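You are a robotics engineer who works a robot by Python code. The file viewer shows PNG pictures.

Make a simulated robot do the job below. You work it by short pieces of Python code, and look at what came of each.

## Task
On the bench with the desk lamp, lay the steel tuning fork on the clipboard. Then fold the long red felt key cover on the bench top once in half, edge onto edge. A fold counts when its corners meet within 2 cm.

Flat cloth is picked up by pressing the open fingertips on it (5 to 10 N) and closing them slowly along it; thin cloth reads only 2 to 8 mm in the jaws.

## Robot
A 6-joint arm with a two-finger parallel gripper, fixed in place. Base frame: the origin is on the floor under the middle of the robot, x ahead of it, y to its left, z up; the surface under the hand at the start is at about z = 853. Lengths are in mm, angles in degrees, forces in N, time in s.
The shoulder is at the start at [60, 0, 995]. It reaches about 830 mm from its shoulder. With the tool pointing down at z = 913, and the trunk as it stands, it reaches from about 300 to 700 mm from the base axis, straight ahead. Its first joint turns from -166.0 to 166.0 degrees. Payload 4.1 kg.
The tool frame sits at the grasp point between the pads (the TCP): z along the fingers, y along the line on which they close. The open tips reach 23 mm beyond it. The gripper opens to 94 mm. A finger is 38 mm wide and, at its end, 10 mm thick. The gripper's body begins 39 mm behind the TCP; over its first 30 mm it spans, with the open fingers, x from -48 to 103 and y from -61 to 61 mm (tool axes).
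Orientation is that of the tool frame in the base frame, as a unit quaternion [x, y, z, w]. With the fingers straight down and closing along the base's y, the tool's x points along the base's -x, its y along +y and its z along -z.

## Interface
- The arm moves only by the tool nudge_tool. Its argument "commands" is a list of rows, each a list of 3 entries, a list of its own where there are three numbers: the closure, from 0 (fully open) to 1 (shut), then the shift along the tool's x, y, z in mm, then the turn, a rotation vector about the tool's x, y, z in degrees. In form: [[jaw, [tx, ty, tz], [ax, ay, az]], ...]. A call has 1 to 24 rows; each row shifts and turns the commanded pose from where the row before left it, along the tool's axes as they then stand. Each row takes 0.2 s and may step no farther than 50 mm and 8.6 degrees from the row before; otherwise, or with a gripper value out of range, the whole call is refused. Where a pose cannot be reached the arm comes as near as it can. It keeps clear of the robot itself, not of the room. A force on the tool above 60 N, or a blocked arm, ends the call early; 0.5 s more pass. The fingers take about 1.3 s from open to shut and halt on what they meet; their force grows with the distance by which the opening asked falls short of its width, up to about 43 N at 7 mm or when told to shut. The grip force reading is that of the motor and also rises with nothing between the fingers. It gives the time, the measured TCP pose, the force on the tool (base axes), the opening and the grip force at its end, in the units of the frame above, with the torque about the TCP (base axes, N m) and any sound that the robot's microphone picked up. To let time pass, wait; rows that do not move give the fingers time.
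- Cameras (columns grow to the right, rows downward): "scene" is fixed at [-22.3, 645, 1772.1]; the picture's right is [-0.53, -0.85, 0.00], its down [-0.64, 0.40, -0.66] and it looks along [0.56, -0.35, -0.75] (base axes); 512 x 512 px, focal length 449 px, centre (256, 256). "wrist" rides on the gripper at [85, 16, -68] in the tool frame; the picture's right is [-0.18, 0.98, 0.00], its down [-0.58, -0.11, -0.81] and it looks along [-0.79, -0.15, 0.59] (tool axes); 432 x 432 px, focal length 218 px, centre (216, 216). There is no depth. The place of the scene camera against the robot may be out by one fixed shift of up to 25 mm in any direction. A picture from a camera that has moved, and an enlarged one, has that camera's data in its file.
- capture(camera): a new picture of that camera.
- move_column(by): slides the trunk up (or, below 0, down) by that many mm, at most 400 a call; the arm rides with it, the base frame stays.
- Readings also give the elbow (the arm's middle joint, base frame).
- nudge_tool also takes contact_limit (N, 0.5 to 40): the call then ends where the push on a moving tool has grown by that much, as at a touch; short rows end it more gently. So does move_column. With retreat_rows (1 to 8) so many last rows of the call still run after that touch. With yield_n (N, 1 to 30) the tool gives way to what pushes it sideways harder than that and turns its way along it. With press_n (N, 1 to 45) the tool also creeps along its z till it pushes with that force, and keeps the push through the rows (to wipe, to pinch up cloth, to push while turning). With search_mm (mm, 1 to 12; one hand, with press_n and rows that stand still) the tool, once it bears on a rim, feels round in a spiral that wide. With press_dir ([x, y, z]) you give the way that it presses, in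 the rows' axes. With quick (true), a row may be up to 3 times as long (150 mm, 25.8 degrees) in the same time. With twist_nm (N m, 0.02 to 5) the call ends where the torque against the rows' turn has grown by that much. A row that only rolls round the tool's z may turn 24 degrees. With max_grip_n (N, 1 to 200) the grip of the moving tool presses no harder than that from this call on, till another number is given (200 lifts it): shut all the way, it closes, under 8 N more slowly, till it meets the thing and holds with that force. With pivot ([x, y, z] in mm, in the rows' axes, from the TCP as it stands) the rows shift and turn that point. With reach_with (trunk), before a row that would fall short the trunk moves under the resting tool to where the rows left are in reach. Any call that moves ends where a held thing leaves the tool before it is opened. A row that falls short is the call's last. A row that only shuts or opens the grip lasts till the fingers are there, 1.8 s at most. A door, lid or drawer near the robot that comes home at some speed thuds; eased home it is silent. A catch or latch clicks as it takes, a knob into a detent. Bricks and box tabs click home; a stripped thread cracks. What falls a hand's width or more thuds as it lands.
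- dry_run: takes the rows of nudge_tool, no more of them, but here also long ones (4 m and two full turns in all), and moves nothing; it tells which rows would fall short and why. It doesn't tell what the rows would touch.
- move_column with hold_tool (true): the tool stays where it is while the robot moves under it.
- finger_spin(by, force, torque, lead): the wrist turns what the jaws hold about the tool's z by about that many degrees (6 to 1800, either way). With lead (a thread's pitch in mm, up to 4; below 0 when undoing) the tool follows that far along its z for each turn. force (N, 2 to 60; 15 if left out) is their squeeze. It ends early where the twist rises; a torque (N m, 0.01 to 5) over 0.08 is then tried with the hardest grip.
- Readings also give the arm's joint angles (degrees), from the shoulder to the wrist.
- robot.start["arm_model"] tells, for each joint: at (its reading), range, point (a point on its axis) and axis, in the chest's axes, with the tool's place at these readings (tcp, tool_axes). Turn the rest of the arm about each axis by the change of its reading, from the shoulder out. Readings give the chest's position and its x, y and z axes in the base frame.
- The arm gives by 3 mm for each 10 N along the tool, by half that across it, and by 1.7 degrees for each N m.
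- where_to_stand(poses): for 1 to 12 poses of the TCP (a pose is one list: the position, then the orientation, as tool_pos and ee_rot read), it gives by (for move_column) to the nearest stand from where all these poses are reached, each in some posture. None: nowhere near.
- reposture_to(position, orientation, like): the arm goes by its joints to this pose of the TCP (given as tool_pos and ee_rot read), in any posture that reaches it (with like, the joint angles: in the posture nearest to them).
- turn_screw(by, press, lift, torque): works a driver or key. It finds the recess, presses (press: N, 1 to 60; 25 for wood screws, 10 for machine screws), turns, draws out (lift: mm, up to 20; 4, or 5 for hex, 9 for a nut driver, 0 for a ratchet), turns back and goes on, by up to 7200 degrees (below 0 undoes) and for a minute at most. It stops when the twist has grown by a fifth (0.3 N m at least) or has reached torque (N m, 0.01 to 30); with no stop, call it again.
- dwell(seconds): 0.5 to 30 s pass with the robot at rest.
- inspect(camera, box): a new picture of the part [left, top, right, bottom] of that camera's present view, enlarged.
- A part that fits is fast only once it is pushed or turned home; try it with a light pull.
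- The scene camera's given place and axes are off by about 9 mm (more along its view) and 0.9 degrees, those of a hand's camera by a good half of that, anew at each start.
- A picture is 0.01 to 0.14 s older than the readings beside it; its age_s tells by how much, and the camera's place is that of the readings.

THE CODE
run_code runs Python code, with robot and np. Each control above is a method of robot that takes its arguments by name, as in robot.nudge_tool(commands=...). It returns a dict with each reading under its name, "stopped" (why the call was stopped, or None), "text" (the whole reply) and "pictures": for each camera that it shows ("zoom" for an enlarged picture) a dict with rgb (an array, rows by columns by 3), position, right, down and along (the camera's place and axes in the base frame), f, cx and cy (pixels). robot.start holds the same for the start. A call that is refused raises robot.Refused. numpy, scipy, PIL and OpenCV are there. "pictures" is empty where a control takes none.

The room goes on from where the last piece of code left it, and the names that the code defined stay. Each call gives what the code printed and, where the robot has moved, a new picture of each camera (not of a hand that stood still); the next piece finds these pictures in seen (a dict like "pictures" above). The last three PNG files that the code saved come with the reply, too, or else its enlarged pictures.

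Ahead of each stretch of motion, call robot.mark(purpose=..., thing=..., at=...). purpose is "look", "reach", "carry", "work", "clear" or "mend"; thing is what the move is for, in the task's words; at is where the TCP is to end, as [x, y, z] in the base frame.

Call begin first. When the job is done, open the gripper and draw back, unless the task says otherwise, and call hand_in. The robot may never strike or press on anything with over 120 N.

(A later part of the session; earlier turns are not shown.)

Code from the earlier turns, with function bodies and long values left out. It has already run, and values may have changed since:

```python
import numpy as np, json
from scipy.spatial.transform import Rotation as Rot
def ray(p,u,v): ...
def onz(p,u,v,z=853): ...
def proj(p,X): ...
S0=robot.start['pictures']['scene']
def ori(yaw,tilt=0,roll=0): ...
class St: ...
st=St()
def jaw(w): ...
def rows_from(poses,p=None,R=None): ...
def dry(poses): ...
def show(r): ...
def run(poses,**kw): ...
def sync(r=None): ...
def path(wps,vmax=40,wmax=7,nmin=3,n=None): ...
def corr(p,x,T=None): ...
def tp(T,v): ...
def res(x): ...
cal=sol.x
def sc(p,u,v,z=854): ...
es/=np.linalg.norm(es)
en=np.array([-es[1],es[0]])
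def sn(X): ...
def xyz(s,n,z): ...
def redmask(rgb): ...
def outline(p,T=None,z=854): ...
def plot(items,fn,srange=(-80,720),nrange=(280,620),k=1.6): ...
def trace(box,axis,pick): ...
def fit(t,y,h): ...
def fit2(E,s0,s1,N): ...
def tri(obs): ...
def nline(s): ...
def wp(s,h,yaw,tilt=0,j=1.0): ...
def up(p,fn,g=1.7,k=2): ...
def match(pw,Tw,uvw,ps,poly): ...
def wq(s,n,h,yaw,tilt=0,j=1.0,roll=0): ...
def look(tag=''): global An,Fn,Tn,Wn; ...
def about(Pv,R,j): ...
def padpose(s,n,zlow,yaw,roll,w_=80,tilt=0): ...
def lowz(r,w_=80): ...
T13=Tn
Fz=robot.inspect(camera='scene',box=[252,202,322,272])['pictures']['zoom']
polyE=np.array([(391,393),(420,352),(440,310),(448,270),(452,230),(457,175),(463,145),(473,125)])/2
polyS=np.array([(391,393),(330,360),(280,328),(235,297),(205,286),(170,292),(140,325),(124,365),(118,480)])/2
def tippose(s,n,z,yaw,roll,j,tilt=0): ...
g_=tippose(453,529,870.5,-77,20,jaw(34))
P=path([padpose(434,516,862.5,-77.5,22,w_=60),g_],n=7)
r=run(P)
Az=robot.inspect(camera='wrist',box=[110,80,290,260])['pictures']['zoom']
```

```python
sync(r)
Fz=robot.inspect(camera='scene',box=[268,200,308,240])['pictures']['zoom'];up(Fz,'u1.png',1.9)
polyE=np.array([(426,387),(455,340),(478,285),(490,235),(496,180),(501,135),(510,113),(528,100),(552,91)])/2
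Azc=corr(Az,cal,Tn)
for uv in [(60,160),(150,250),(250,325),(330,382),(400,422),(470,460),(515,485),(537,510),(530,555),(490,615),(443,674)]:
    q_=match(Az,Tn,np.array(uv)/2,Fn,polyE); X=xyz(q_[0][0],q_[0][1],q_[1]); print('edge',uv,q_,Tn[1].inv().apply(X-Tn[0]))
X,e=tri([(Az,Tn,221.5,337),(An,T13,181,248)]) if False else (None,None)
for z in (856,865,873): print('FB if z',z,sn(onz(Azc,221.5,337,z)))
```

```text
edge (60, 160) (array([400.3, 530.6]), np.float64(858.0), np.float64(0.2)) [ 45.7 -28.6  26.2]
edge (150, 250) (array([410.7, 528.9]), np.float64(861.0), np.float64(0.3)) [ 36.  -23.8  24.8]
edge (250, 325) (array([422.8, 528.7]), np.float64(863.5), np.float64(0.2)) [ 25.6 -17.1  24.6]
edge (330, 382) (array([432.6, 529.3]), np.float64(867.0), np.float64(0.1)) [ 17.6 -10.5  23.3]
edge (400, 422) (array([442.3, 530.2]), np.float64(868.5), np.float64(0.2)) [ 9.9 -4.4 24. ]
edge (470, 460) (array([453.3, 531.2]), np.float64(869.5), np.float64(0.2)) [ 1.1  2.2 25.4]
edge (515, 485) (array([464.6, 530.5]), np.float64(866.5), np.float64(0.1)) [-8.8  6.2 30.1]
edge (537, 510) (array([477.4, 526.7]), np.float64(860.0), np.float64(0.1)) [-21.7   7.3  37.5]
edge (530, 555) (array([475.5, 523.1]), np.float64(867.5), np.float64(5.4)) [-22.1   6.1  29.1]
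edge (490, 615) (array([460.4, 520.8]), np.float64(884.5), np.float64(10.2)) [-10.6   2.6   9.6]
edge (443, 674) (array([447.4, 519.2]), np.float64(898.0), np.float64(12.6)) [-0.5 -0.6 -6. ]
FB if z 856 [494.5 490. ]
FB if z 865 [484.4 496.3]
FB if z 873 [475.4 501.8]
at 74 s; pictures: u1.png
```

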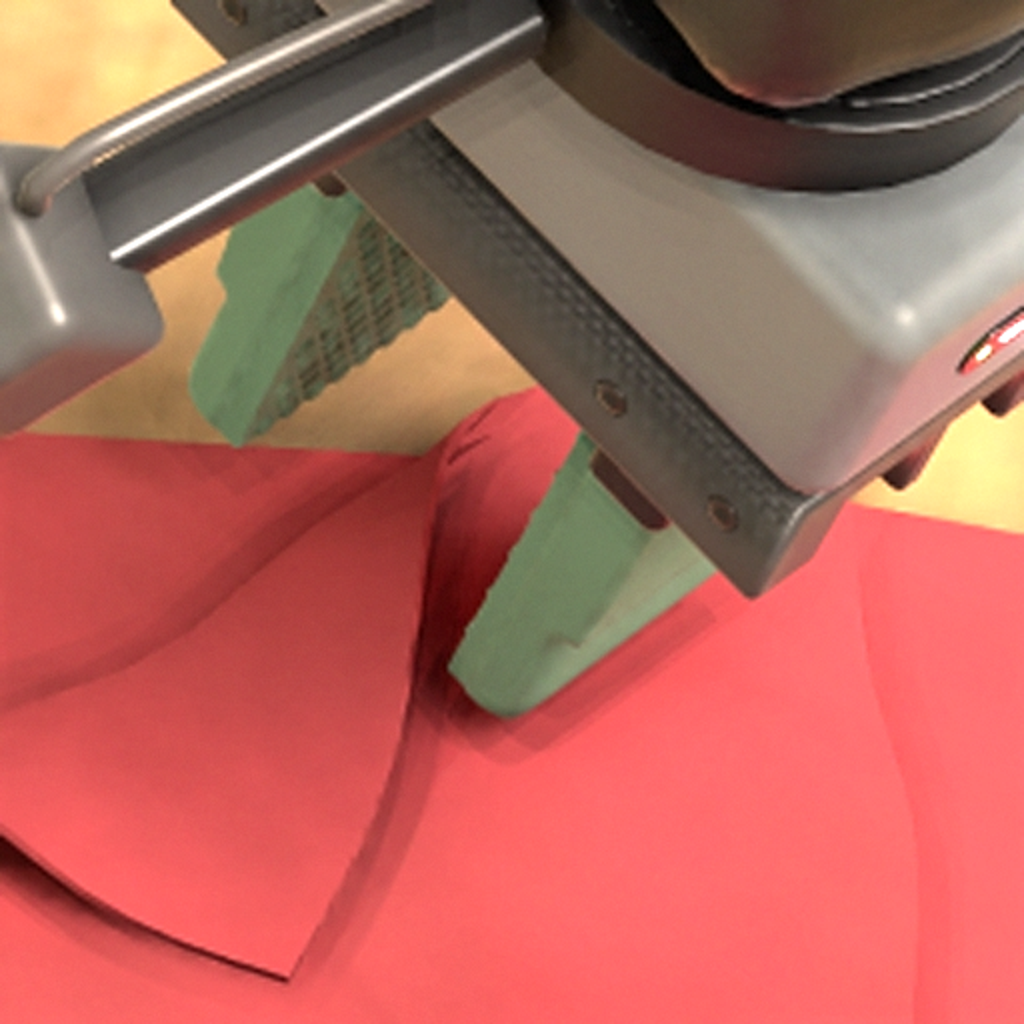

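```python
Cn,e=tri([(An,Tn,90.5,76),(Fn,None,213,193.5)]); print(sn(Cn),Cn[2],e, sn(sc(Fn,213,193.5,858)))
C2=sn(sc(Fn,213,193.5,858)); u_=np.array([np.cos(np.radians(52)),np.sin(np.radians(52))])
def dpose(d,zlow,roll=34.5,w_=56): 
    q_=C2+u_*d; return padpose(q_[0],q_[1],zlow,-83,roll,w_)
P=path([padpose(428,514,872,-79,26,w_=52),dpose(15,872),dpose(15,863.5)],vmax=16)
for p_,R_,j_ in P:
    w_=94.3*(1-j_); print(sn(p_+R_.apply([0,-w_/2,23])),(p_+R_.apply([0,-w_/2-10,23]))[2].round(1),(p_+R_.apply([0,w_/2,23]))[2].round(1),round(w_))
print(dry(P+[dpose(50,860),dpose(78,860)]))
```

```text
[384.2 535. ] 853.7429188462002 [array([-0. , -0.2]), array([0.2, 0.1])] [380.  534.4]
[439.9 513.4] 865.4 883.9 40
[430.8 512.9] 871.3 896.9 50
[418.8 520.7] 872.3 902.7 54
[403.2 533.8] 872.2 906.7 55
[391.4 544.3] 872.0 909.0 56
[389.3 546.2] 870.2 907.6 56
[389.3 546.2] 863.5 900.9 56
every row is in reach
at 74 s; pictures: scene, wrist
```

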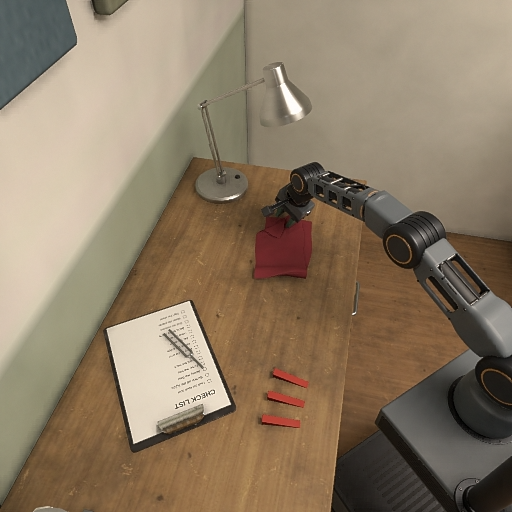

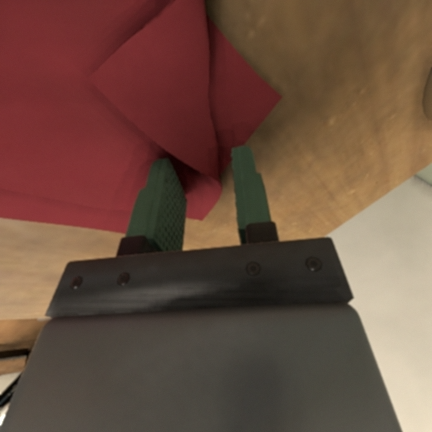

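```python
robot.mark(purpose='mend',thing='long red felt key cover',at=[float(x) for x in dpose(76,860)[0]])
P=path([padpose(428,514,872,-79,26,w_=52),dpose(16,872),dpose(16,862)],vmax=14)
r=run(P); print(lowz(r,56))
dn=[float(x) for x in st.R.inv().apply([0,0,-1])]
r=run([dpose(16,862)]*5+[dpose(d_,862) for d_ in (19,24,29,34,39,44,49,54)],press_n=2,press_dir=dn); print(lowz(r,56)); print(r['text'])
look()
```

```text
{'time_s': 75.8, 'stopped': None, 'tool_pos': [732.8, 114.1, 900.2], 'ee_rot': [0.633, 0.715, 0.223, 0.195], 'wrist_force': [-0.8, -0.5, 0.3], 'torque': [0.0, -0.01, 0.04], 'grip_width': 55.5, 'gripper_force': 0.0, 'joint angles': [-10.0, 50.9, 0.0, 65.9, -3.1, 28.9, 95.4], 'elbow': [318.8, 45.7, 1163.9], 'chest position': [0.1, -0.3, 997.7]}
859.6660907421265
{'time_s': 79.0, 'stopped': None, 'tool_pos': [768.2, 118.1, 897.4], 'ee_rot': [0.634, 0.716, 0.221, 0.193], 'wrist_force': [-0.9, -1.3, 2.3], 'torque': [-0.05, 0.03, 0.0], 'grip_width': 55.6, 'gripper_force': 0.0, 'joint angles': [-9.9, 60.6, 0.0, 48.6, -2.4, 36.7, 94.5], 'elbow': [345.9, 49.4, 1114.9], 'chest position': [-0.1, -0.3, 997.7]}
856.97373723646
time_s: 79.0
tool_pos: [768.2, 118.1, 897.4]
ee_rot: [0.634, 0.716, 0.221, 0.193]
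wrist_force: [-0.9, -1.3, 2.3]
torque: [-0.05, 0.03, 0.0]
grip_width: 55.6
gripper_force: 0.0
joint angles: [-9.9, 60.6, 0.0, 48.6, -2.4, 36.7, 94.5]
elbow: [345.9, 49.4, 1114.9]
joints allow a turn about the tool's z of: [70.0, -260.0]
trunk travel left (down, up): [-425.0, 165.0]
chest position: [-0.1, -0.3, 997.7]
chest axes: [[1.0, 0.0, 0.0003], [0.0, 1.0, 0.0], [-0.0003, 0.0, 1.0]]
tcp [418.4 583.5] 897.4
at 79 s; pictures: scene, wrist, u1.png, u2.png
```

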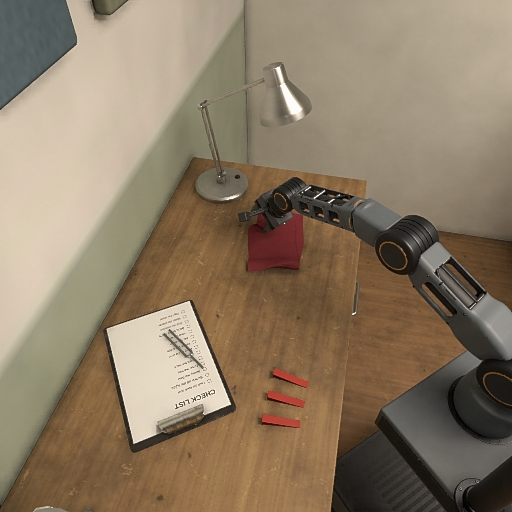

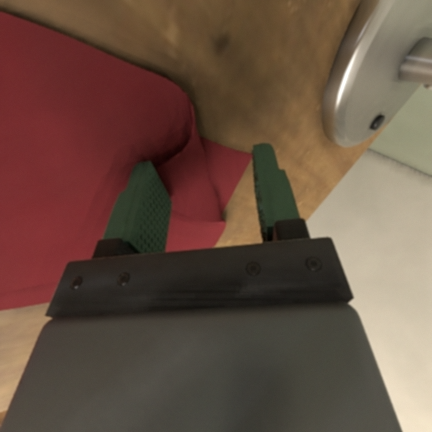

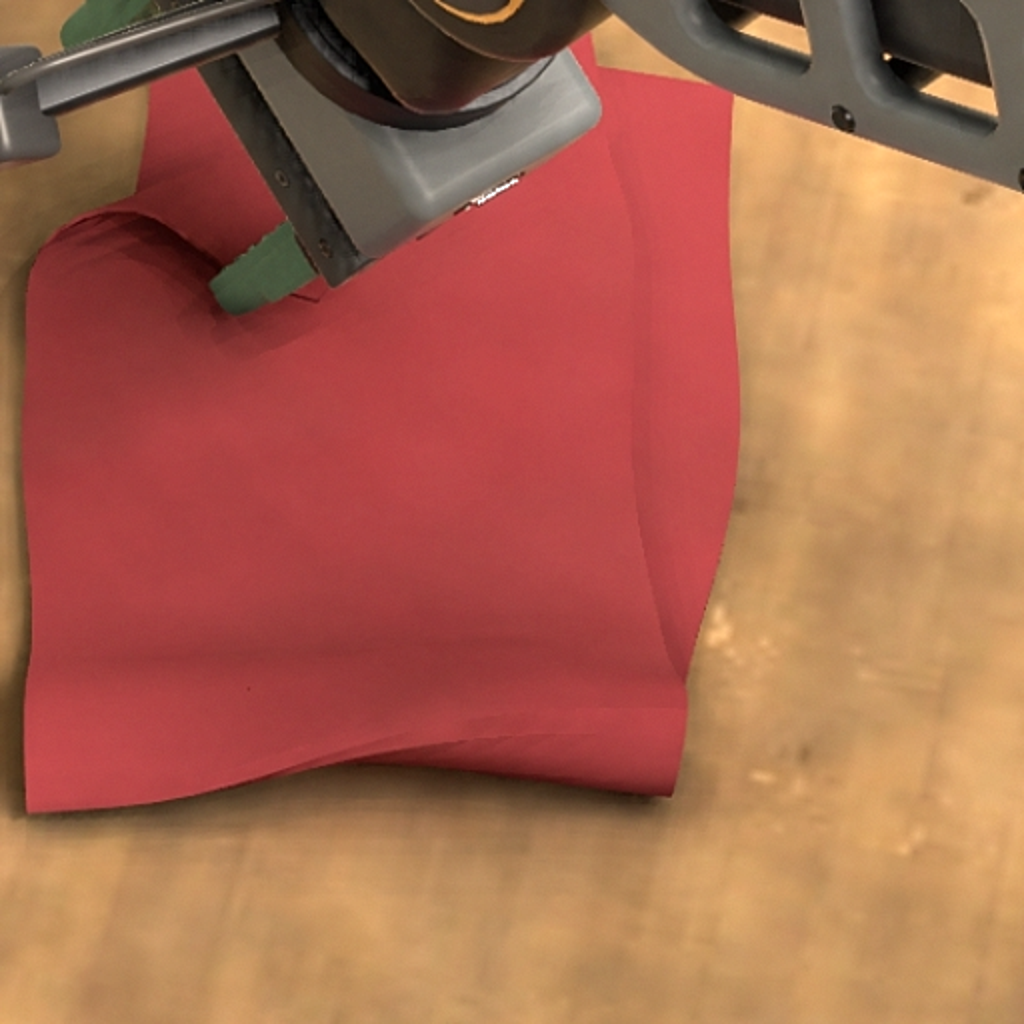

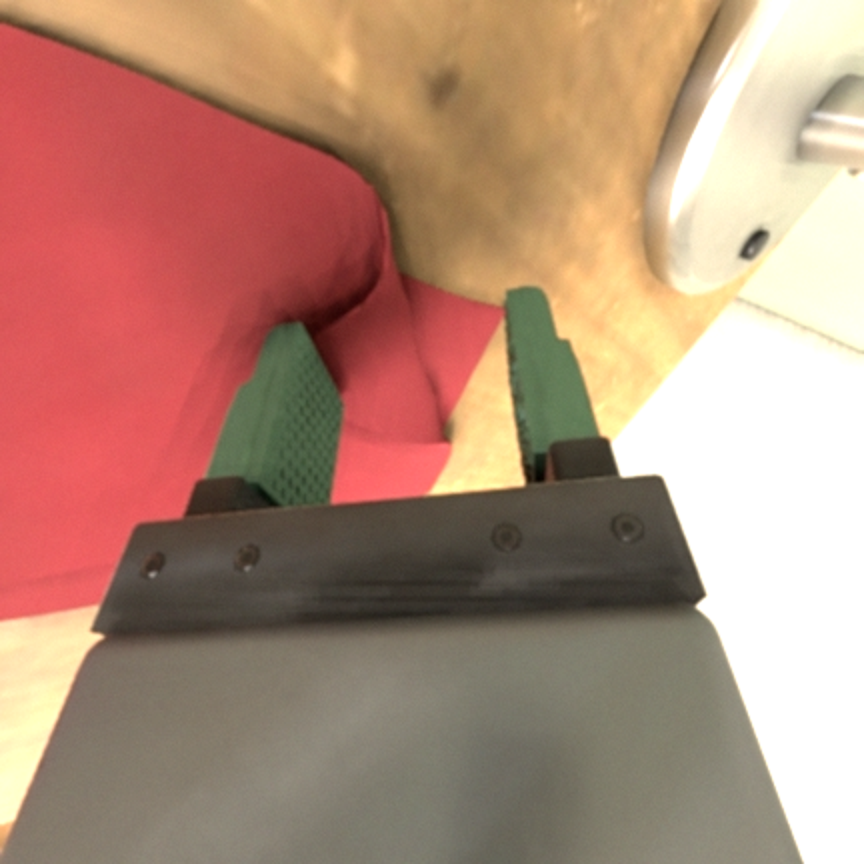

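```python
sync(r); p0=st.p.copy(); R_=st.R
d3=np.r_[-85*es-62*en,0]
robot.mark(purpose='mend',thing='long red felt key cover',at=[float(x) for x in p0+d3])
ts=np.cumsum([0.3,0.7]+[1]*9+[0.7,0.3]);ts/=ts[-1]
dn=[float(x) for x in R_.inv().apply([0,0,-1])]
r=run([(p0+d3*t,R_,jaw(56)) for t in ts],press_n=2.5,press_dir=dn); print(lowz(r,56))
sync(r)
look()
```

```text
{'time_s': 82.0, 'stopped': None, 'tool_pos': [666.1, 135.1, 897.1], 'ee_rot': [0.632, 0.715, 0.224, 0.197], 'wrist_force': [-0.2, -1.3, 3.8], 'torque': [-0.05, 0.0, -0.02], 'grip_width': 55.7, 'gripper_force': 0.0, 'joint angles': [-13.6, 40.0, 0.0, 86.5, -10.9, 19.4, 105.7], 'elbow': [283.0, 54.3, 1210.6], 'chest position': [-0.0, -0.3, 997.7]}
856.5253196669981
tcp [334.1 523.5] 897.1
at 82 s; pictures: scene, wrist, u1.png, u2.png
```

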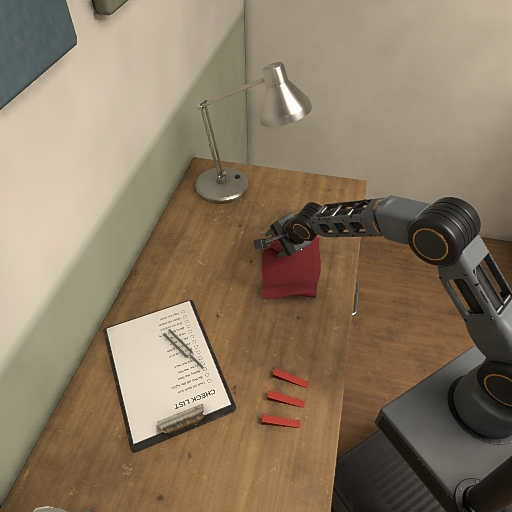

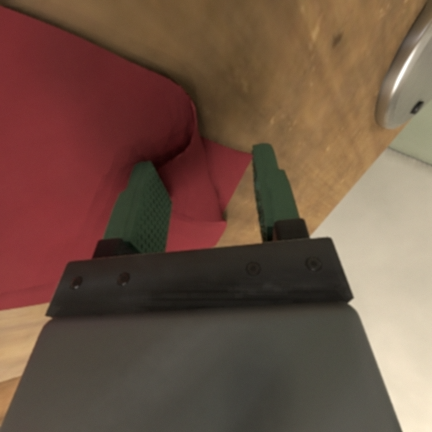

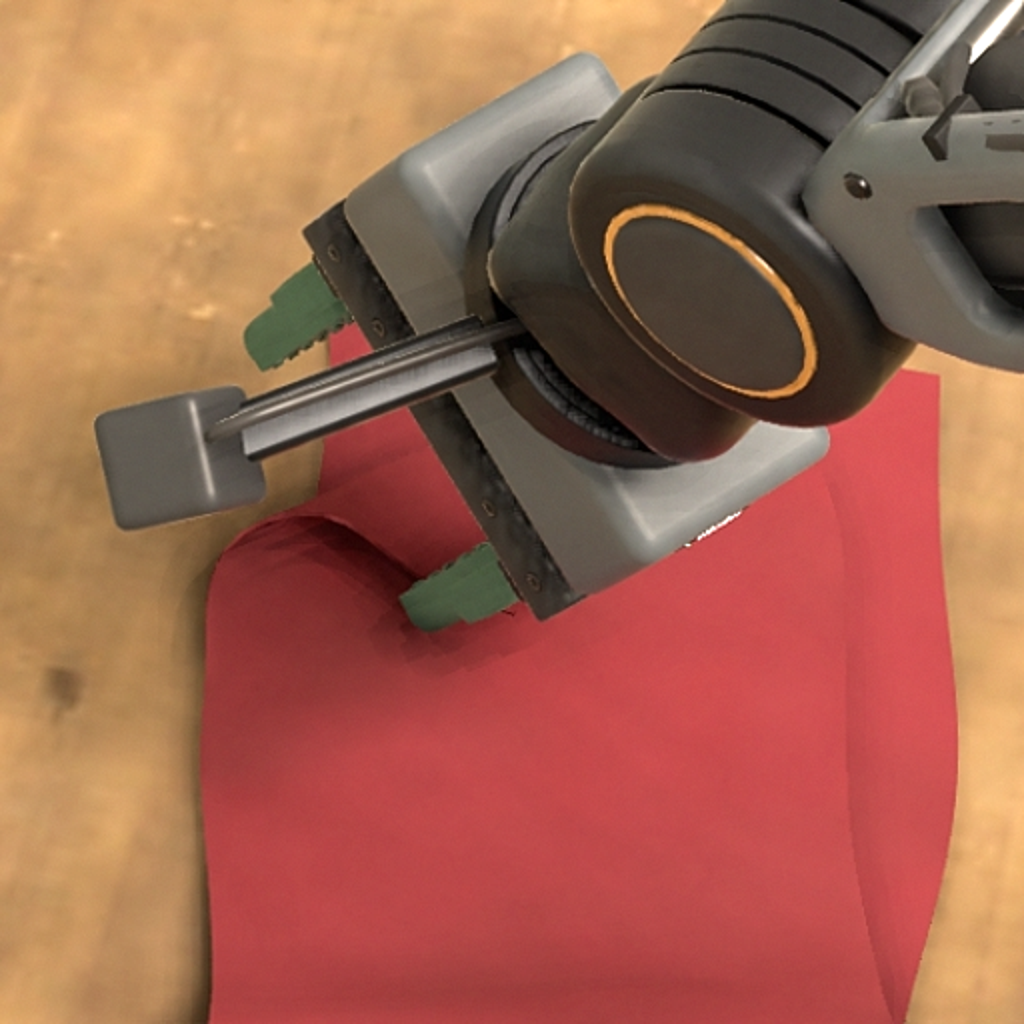

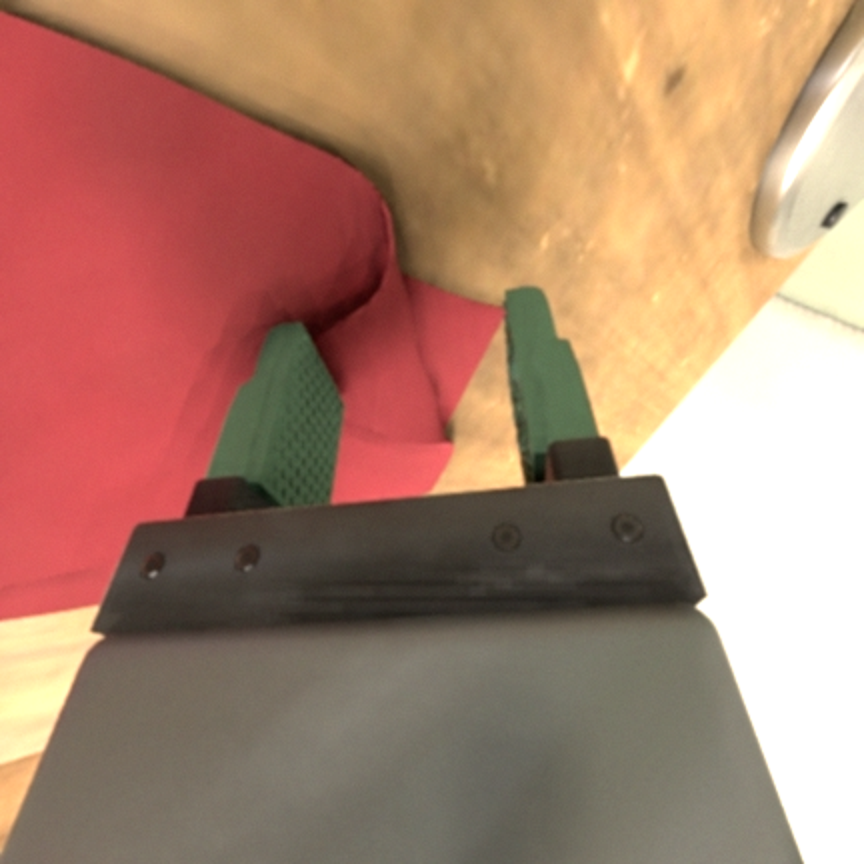

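```python
st.j=jaw(56)
def look(box=(255,222,335,302),wbox=(0,0,432,432),g=1.7):
    global Tn,Fn,An
    Tn=(np.array(st.last['tool_pos']),Rot.from_quat(st.last['ee_rot']))
    print('tcp',sn(Tn[0]),Tn[0][2])
    Fn=robot.inspect(camera='scene',box=list(box))['pictures']['zoom'];up(Fn,'u1.png',1.6)
    An=robot.inspect(camera='wrist',box=list(wbox))['pictures']['zoom'];up(An,'u2.png',g)
pre=padpose(387,480,862,-45,50,w_=38)
P=path([(st.p+[0,0,16],st.R,jaw(54)),padpose(360,487,876,-62,43,w_=44),pre],vmax=18,wmax=5.5)
for p_,R_,j_ in P:
    w_=94.3*(1-j_); print(sn(p_+R_.apply([0,-w_/2,23])),min((p_+R_.apply([a_,-w_/2-10,23]))[2] for a_ in (-19,19)).round(1),'body',min((p_+R_.apply([a_,-61,-39]))[2] for a_ in (-48,48)).round(1),round(w_))
print(dry(P+[padpose(387,510,856.3,-45,50,w_=38)]))
robot.mark(purpose='mend',thing='long red felt key cover',at=[float(x) for x in padpose(387,508,856.5,-45,50,w_=38)[0]])
```

```text
[328.1 515.9] 864.1 body 901.7 55
[328.5 516.4] 873.3 body 910.4 54
[332.3 513.1] 874.3 body 909.9 52
[339.7 505.6] 874.9 body 907.9 49
[348.7 496.8] 875.4 body 905.2 47
[357.1 489.1] 875.8 body 902.5 45
[364.  484.7] 875.7 body 899.6 43
[371.2 481.9] 872.9 body 894.1 41
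[378.7 480.5] 868.2 body 886.7 40
[384.4 480. ] 864.0 body 880.4 38
[387. 480.] 862.0 body 877.3 38
every row is in reach
at 82 s; pictures: scene, wrist
```

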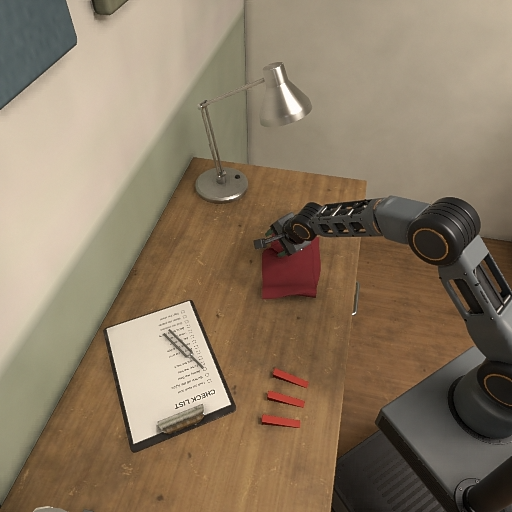

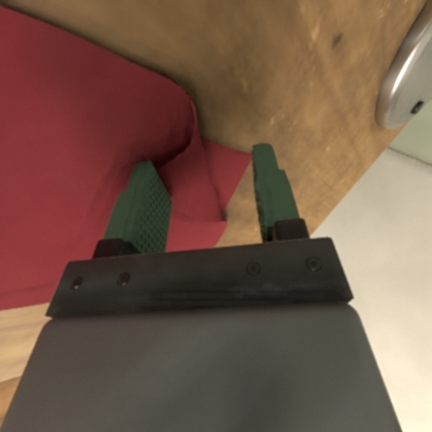

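```python
r=run(P); print(lowz(r,38))
look(wbox=(80,60,300,280),g=2.0)
```

```text
{'time_s': 84.8, 'stopped': None, 'tool_pos': [668.1, 63.1, 898.6], 'ee_rot': [0.349, 0.835, 0.393, 0.162], 'wrist_force': [-1.1, -0.7, 0.6], 'torque': [-0.03, 0.03, -0.01], 'grip_width': 39.0, 'gripper_force': 0.1, 'joint angles': [3.8, 42.0, 0.0, 89.2, 75.6, 36.6, -18.1], 'elbow': [292.8, -11.6, 1203.6], 'chest position': [0.1, -0.3, 997.7]}
861.5240226503648
tcp [386.3 473.9] 898.6
at 85 s; pictures: scene, wrist, u1.png, u2.png
```

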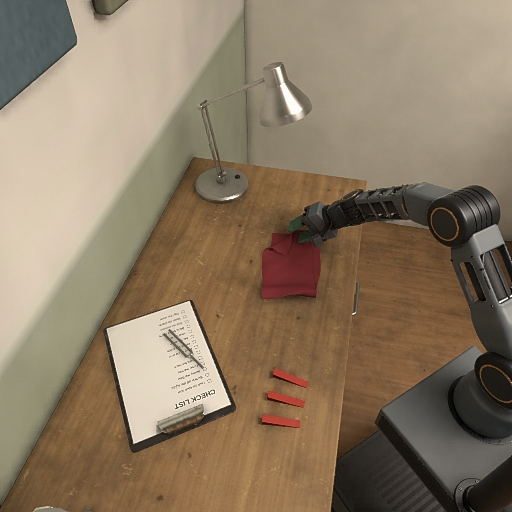

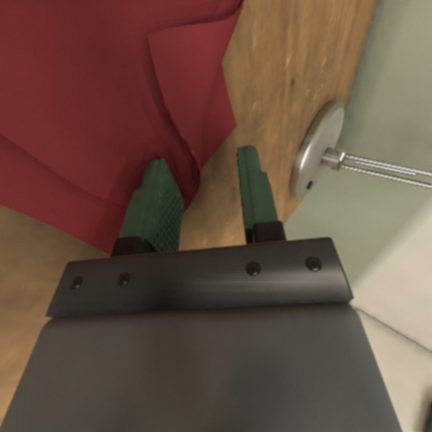

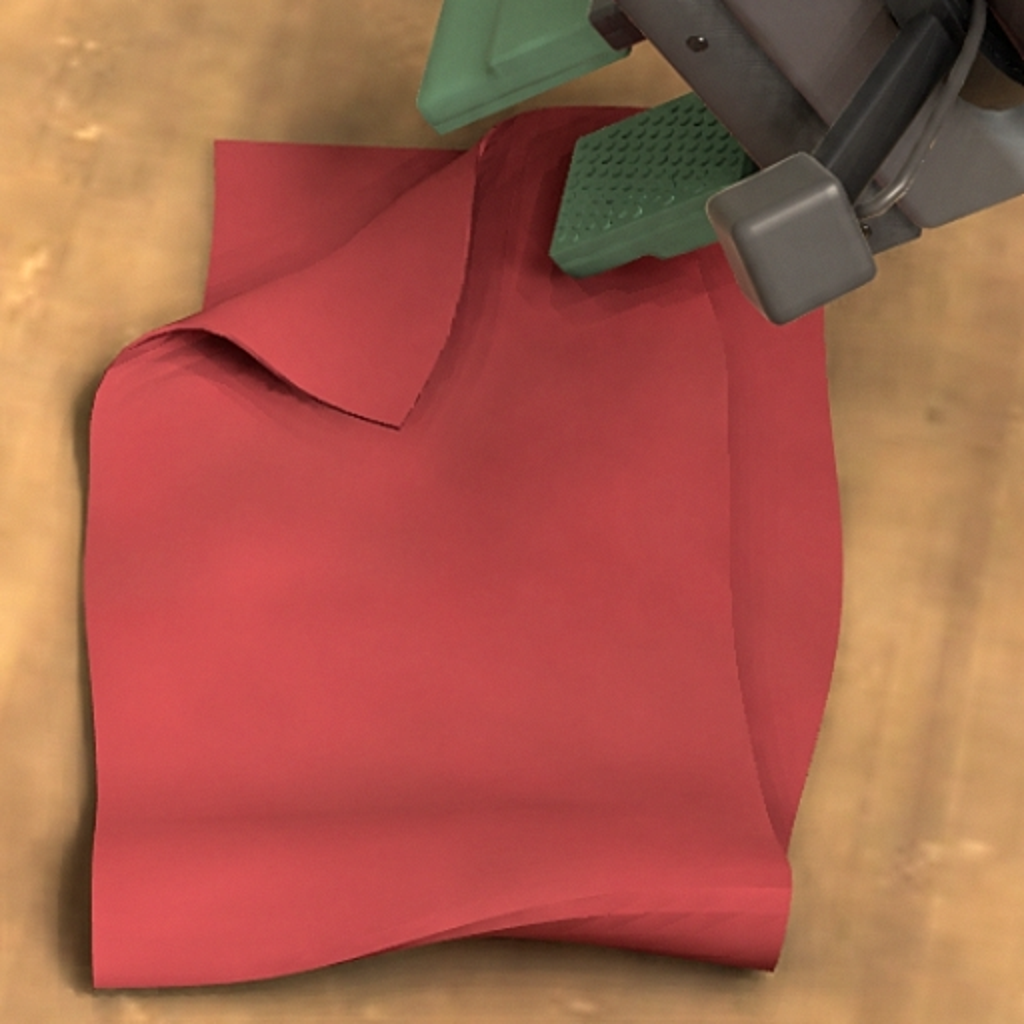

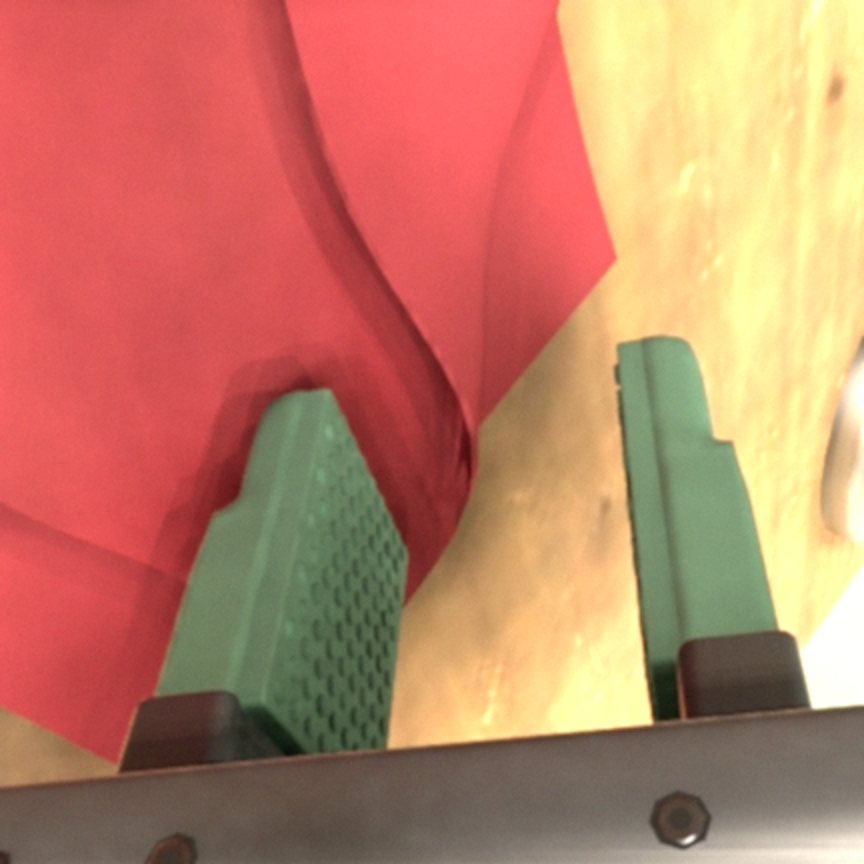

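```python
sync(r); T14=Tn;A14_=An;F14=Fn
Fc=corr(Fn,cal);Ac=corr(An,cal,Tn)
for v in ([19,-19.5,23],[-19,-19.5,23],[19,19.5,23]):
    X=tp(Tn,v); print(v,sn(X),X[2].round(1),proj(Fc,X)*2,proj(Ac,X)*2)
polyE=np.array([(400,429),(428,380),(450,335),(463,285),(471,230),(476,175),(483,143),(497,124),(520,112),(555,106),(640,107)])/2
for uv in [(288,5),(305,90),(330,170),(362,240),(400,305),(435,355),(460,400),(474,440),(476,480),(455,535),(410,597)]:
    q_=match(An,Tn,np.array(uv)/2,Fn,polyE); print('edge',uv,q_)
X,e=tri([(An,Tn,308,129.5),(Fn,None,107.5,70)]); print('FC',sn(X),X[2].round(1),e)
print(sn(Ac['position']),Ac['position'][2])
```

```text
[19, -19.5, 23] [367.2 479.2] 869.0 [547.5 253.1] [326.6 383.7]
[-19, -19.5, 23] [405.2 479. ] 868.8 [576.7 134.3] [408.3 558.1]
[19, 19.5, 23] [367.5 504.1] 899.0 [442.4 138.3] [609.6 340.4]
edge (288, 5) (array([329.8, 499.1]), np.float64(862.0), np.float64(0.1))
edge (305, 90) (array([338.6, 497.9]), np.float64(861.0), np.float64(0.1))
edge (330, 170) (array([347.7, 496.5]), np.float64(862.0), np.float64(0.3))
edge (362, 240) (array([357.1, 496.4]), np.float64(863.5), np.float64(0.3))
edge (400, 305) (array([366.8, 496.7]), np.float64(866.5), np.float64(0.3))
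edge (435, 355) (array([375. , 497.3]), np.float64(870.0), np.float64(0.4))
edge (460, 400) (array([384.2, 498.3]), np.float64(871.0), np.float64(0.3))
edge (474, 440) (array([393.6, 498.9]), np.float64(870.5), np.float64(0.3))
edge (476, 480) (array([402.3, 497.3]), np.float64(869.5), np.float64(0.2))
edge (455, 535) (array([413.2, 491.2]), np.float64(866.0), np.float64(0.1))
edge (410, 597) (array([420.9, 478.9]), np.float64(862.5), np.float64(0.1))
FC [401.  560.6] 853.7 [array([-0.5, -0.6]), array([ 0.2, -0.5])]
[297.1 433.3] 961.6759759175261
at 85 s; pictures: none, as the robot has not moved
```

```python
st.R=ori(-45,0,50)
P=[padpose(384.5,482,859,-45,50,w_=38),padpose(384,486,857,-45,50,w_=38)]
r=run(P); lz=lowz(r,38); print(lz)
zc=857+float(np.clip(856.6-lz,-1.5,1.5))
r=run([padpose(384,n_,zc,-45,50,w_=38) for n_ in (490,494,498,502,505.5)]); print(lowz(r,38))
look(wbox=(110,90,280,260),g=2.0)
```

```text
{'time_s': 85.5, 'stopped': None, 'tool_pos': [671.1, 69.5, 892.3], 'ee_rot': [0.35, 0.835, 0.392, 0.162], 'wrist_force': [-2.1, -0.7, 2.1], 'torque': [-0.02, 0.04, -0.03], 'grip_width': 38.9, 'gripper_force': 0.0, 'joint angles': [3.0, 42.9, 0.0, 88.4, 76.0, 35.9, -17.9], 'elbow': [297.0, -14.4, 1200.0], 'chest position': [-0.1, -0.3, 997.8]}
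855.2241021454873
{'time_s': 87.1, 'stopped': None, 'tool_pos': [685.3, 83.8, 894.9], 'ee_rot': [0.35, 0.836, 0.391, 0.161], 'wrist_force': [-0.6, 0.4, 0.1], 'torque': [-0.04, 0.0, -0.01], 'grip_width': 39.2, 'gripper_force': 0.0, 'joint angles': [1.4, 45.0, 0.0, 84.2, 73.8, 35.3, -13.9], 'elbow': [307.3, -5.8, 1191.8], 'chest position': [0.1, -0.2, 997.7]}
857.8149208456725
tcp [383.9 500.7] 894.9
at 87 s; pictures: scene, wrist, u1.png, u2.png
```

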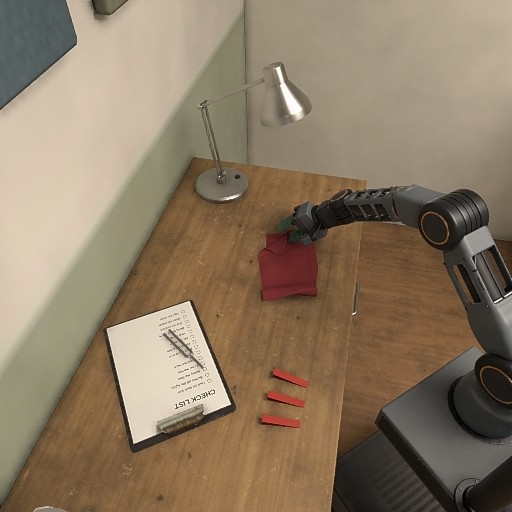

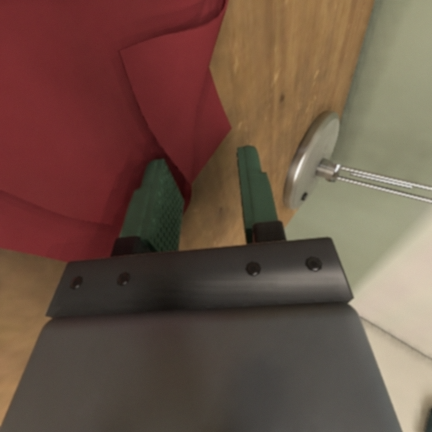

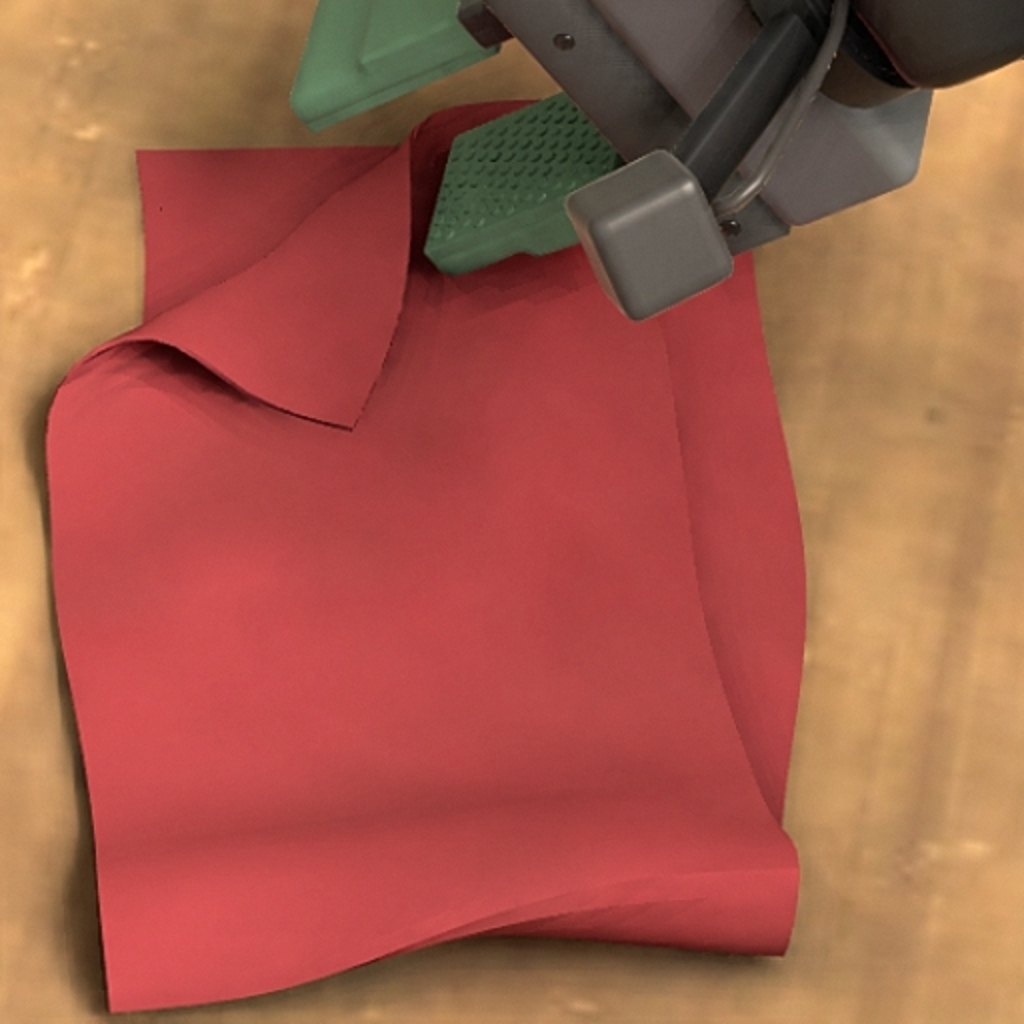

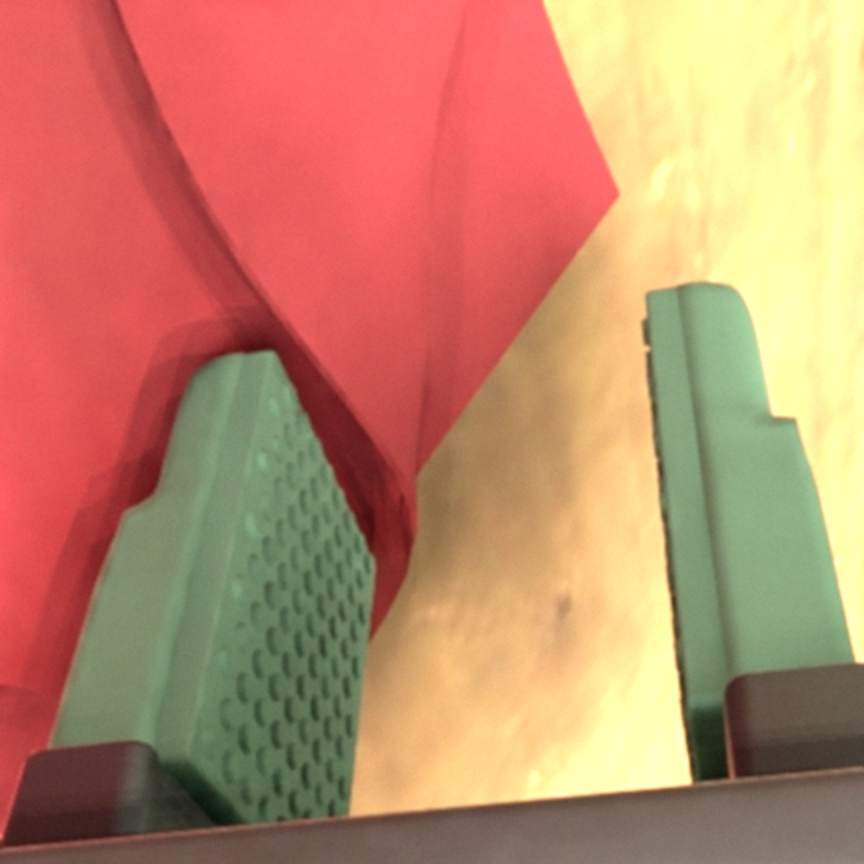

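```python
sync(r)
for nm,(u,v,z) in dict(FC=(137,151,854.5),foldL=(111,1012,862),foldR=(785,955,860),C=(352,429,858),H1=(62,385,862),H2=(420,125,868),botR=(757,290,854.5),botR2=(806,600,854.5),topR=(665,340,856.5),topR2=(700,600,856.5),topL=(52,560,856),valL=(100,850,858),valR=(760,790,858)).items():
    print(nm,sn(sc(Fn,u/2,v/2,z)))
print('handle',[sn(sc(S0,354,283,z)) for z in (800,770)],[sn(sc(seen['scene'],353,315,z)) for z in (800,770)])
z_=robot.inspect(camera='scene',box=[270,160,450,340])
```

```text
FC [392.5 577. ]
foldL [149.9 529.6]
foldR [194.6 401.7]
C [316.4 512.8]
H1 [311.7 576.1]
H2 [401.2 513.9]
botR [379.9 433.4]
botR2 [292.6 410.5]
topR [358.6 450.9]
topR2 [286.  432.2]
topL [267.4 568.3]
valL [192.  541.1]
valR [236.8 412.6]
handle [array([310.3, 307. ]), array([335.3, 304.5])] [array([201.8, 300.5]), array([223.5, 297.8])]
at 87 s; pictures: 214_zoom.png
```

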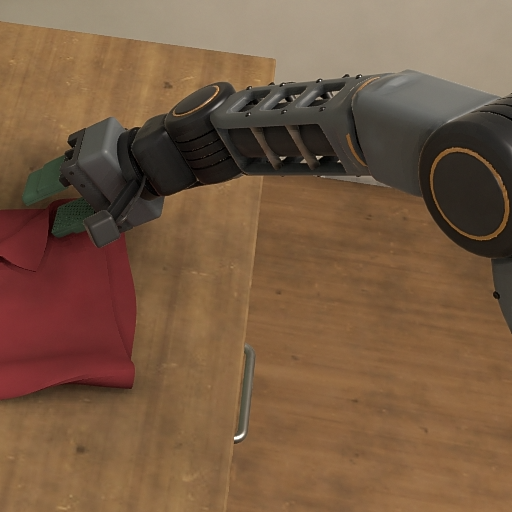

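```python
st.R=ori(-45,0,50)
tgt=(xyz(251.5,483.7,883.5),ori(-34.7,0,0),jaw(80))
P=path([padpose(380,494,868,-45,48,w_=40),(xyz(325,478,918),ori(-41,0,27),jaw(58)),(xyz(258,483,902),ori(-35.5,0,3),jaw(80)),tgt],vmax=22,wmax=6)
for p_,R_,j_ in P:
    w_=94.3*(1-j_); print(sn(p_),min((p_+R_.apply([a_,b_*(w_/2+10),23]))[2] for a_ in (-19,19) for b_ in (-1,1)).round(1),round(w_))
print(len(P),dry(P))
robot.mark(purpose='mend',thing='long red felt key cover',at=[float(x) for x in tgt[0]])
r=run(P)
look(box=(245,215,335,305))
```

```text
[382.6 495.4] 863.4 39
[376.8 487.6] 869.5 41
[364.4 482.2] 873.5 45
[349.4 479.7] 876.5 50
[333.8 478.6] 878.9 55
[319.1 477.7] 880.2 60
[302.8 478.1] 880.6 66
[286.  479.6] 880.4 73
[270.7 481.4] 879.4 78
[259.  482.9] 876.9 80
[253.5 483.5] 867.6 80
[251.5 483.7] 860.5 80
12 every row is in reach
{'time_s': 90.5, 'stopped': None, 'tool_pos': [580.1, 164.3, 882.3], 'ee_rot': [0.301, 0.954, -0.001, 0.0], 'wrist_force': [-0.2, 1.4, -0.2], 'torque': [0.0, 0.01, 0.02], 'grip_width': 80.2, 'gripper_force': 0.0, 'joint angles': [-17.6, 42.7, 0.0, 78.4, -0.1, 59.1, 52.5], 'elbow': [285.0, 72.1, 1199.6], 'chest position': [0.1, -0.2, 997.7]}
tcp [252.5 483.5] 882.3
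at 91 s; pictures: scene, wrist, u1.png, u2.png
```

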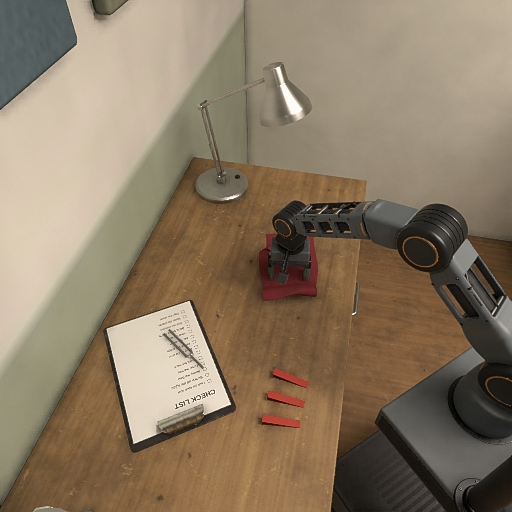

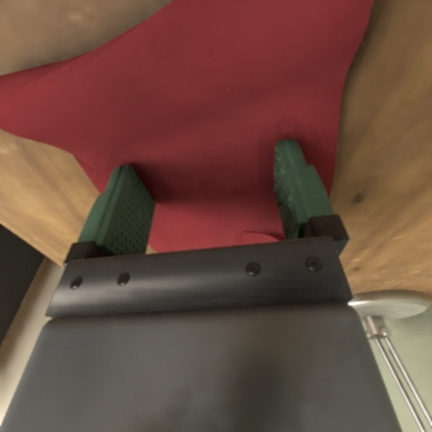

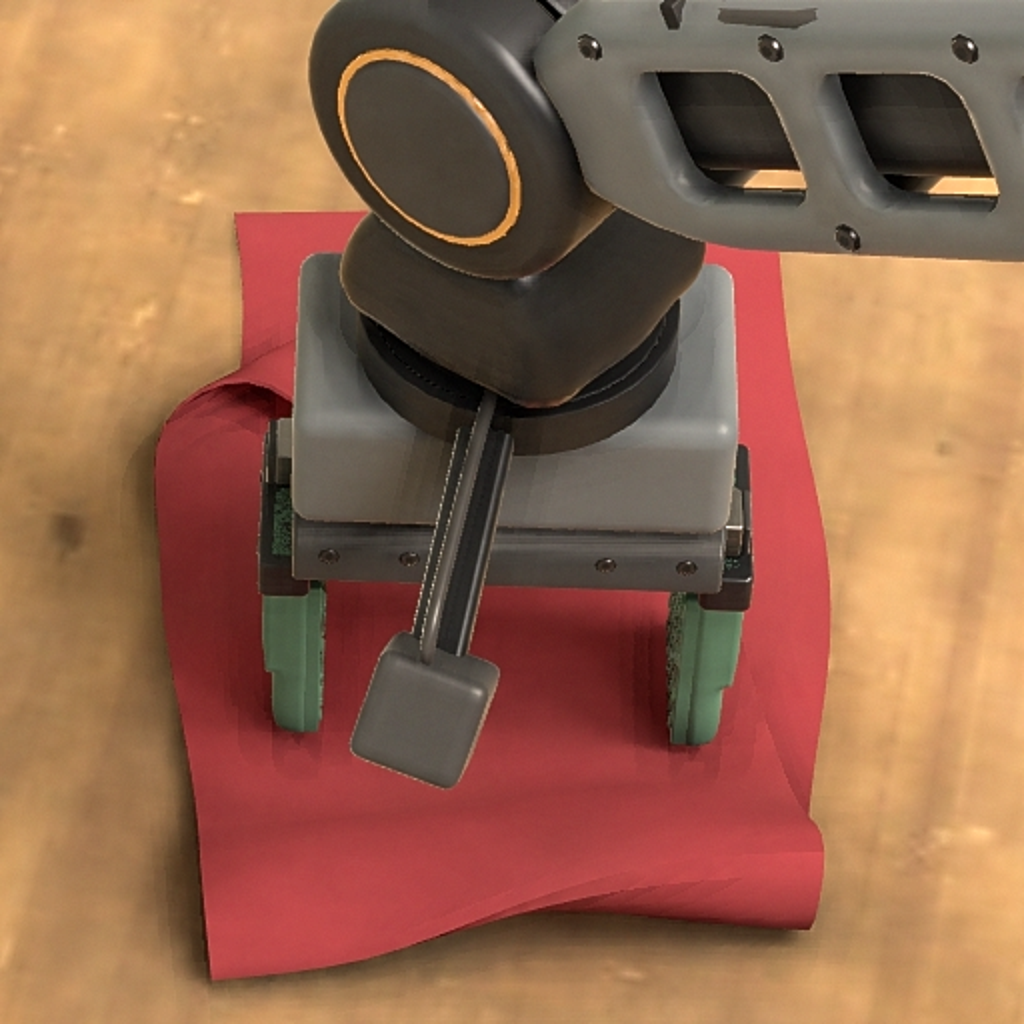

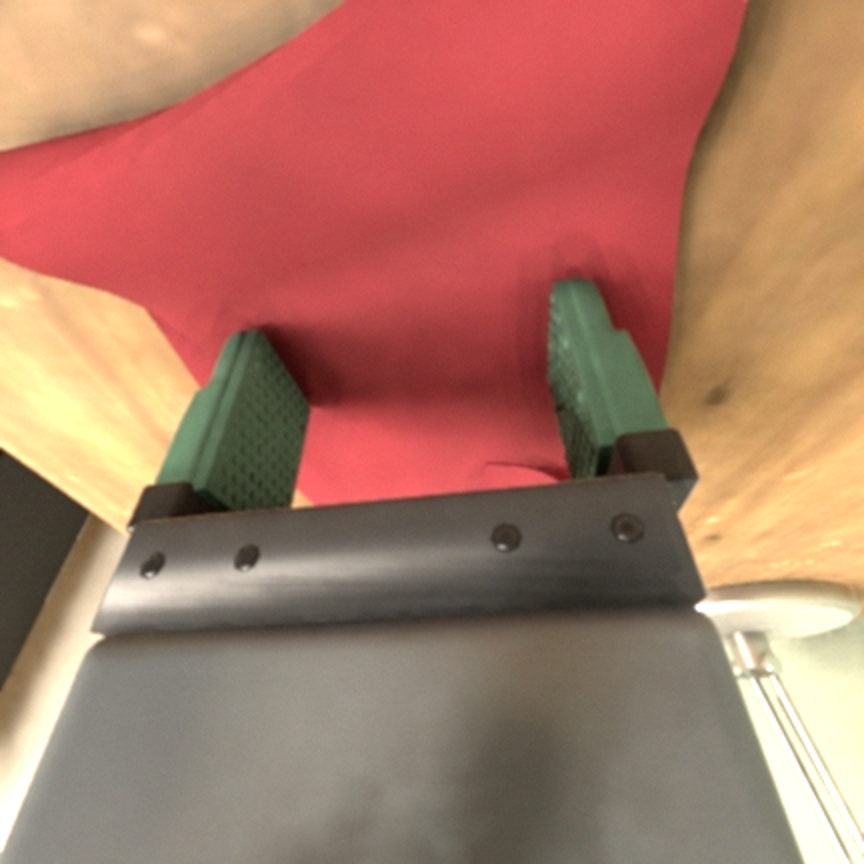

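```python
z0=st.p[2]
robot.mark(purpose='mend',thing='long red felt key cover',at=[float(x) for x in xyz(470,342,880)])
P=path([(xyz(370,478,z0),ori(-88,0,0),jaw(80)),(xyz(455,440,z0),ori(-149.7,0,0),jaw(80))],n=20)
print(dry(P+[(xyz(470,342,z0),ori(-149.7,0,0),jaw(80))]))
r=run([(st.p,st.R,jaw(80))]*4+P,press_n=6); print(r['text'])
look(box=(275,170,405,300))
```

```text
every row is in reach
{'time_s': 95.8, 'stopped': None, 'tool_pos': [691.6, -9.5, 879.8], 'ee_rot': [0.965, 0.263, 0.0, -0.001], 'wrist_force': [-2.1, 1.3, 5.1], 'torque': [-0.01, 0.02, 0.01], 'grip_width': 79.1, 'gripper_force': 0.1, 'joint angles': [0.9, 64.4, 0.0, 39.2, 0.1, 76.4, 148.7], 'elbow': [360.1, -5.1, 1097.6], 'chest position': [-0.3, -0.1, 997.7]}
time_s: 95.8
tool_pos: [691.6, -9.5, 879.8]
ee_rot: [0.965, 0.263, 0.0, -0.001]
wrist_force: [-2.1, 1.3, 5.1]
torque: [-0.01, 0.02, 0.01]
grip_width: 79.1
gripper_force: 0.1
joint angles: [0.9, 64.4, 0.0, 39.2, 0.1, 76.4, 148.7]
elbow: [360.1, -5.1, 1097.6]
joints allow a turn about the tool's z of: [20.0, -320.0]
trunk travel left (down, up): [-425.0, 165.0]
chest position: [-0.3, -0.1, 997.7]
chest axes: [[1.0, 0.0, 0.0004], [0.0, 1.0, -0.0002], [-0.0004, 0.0002, 1.0]]
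tcp [454.2 439. ] 879.8
at 96 s; pictures: scene, wrist, u1.png, u2.png
```

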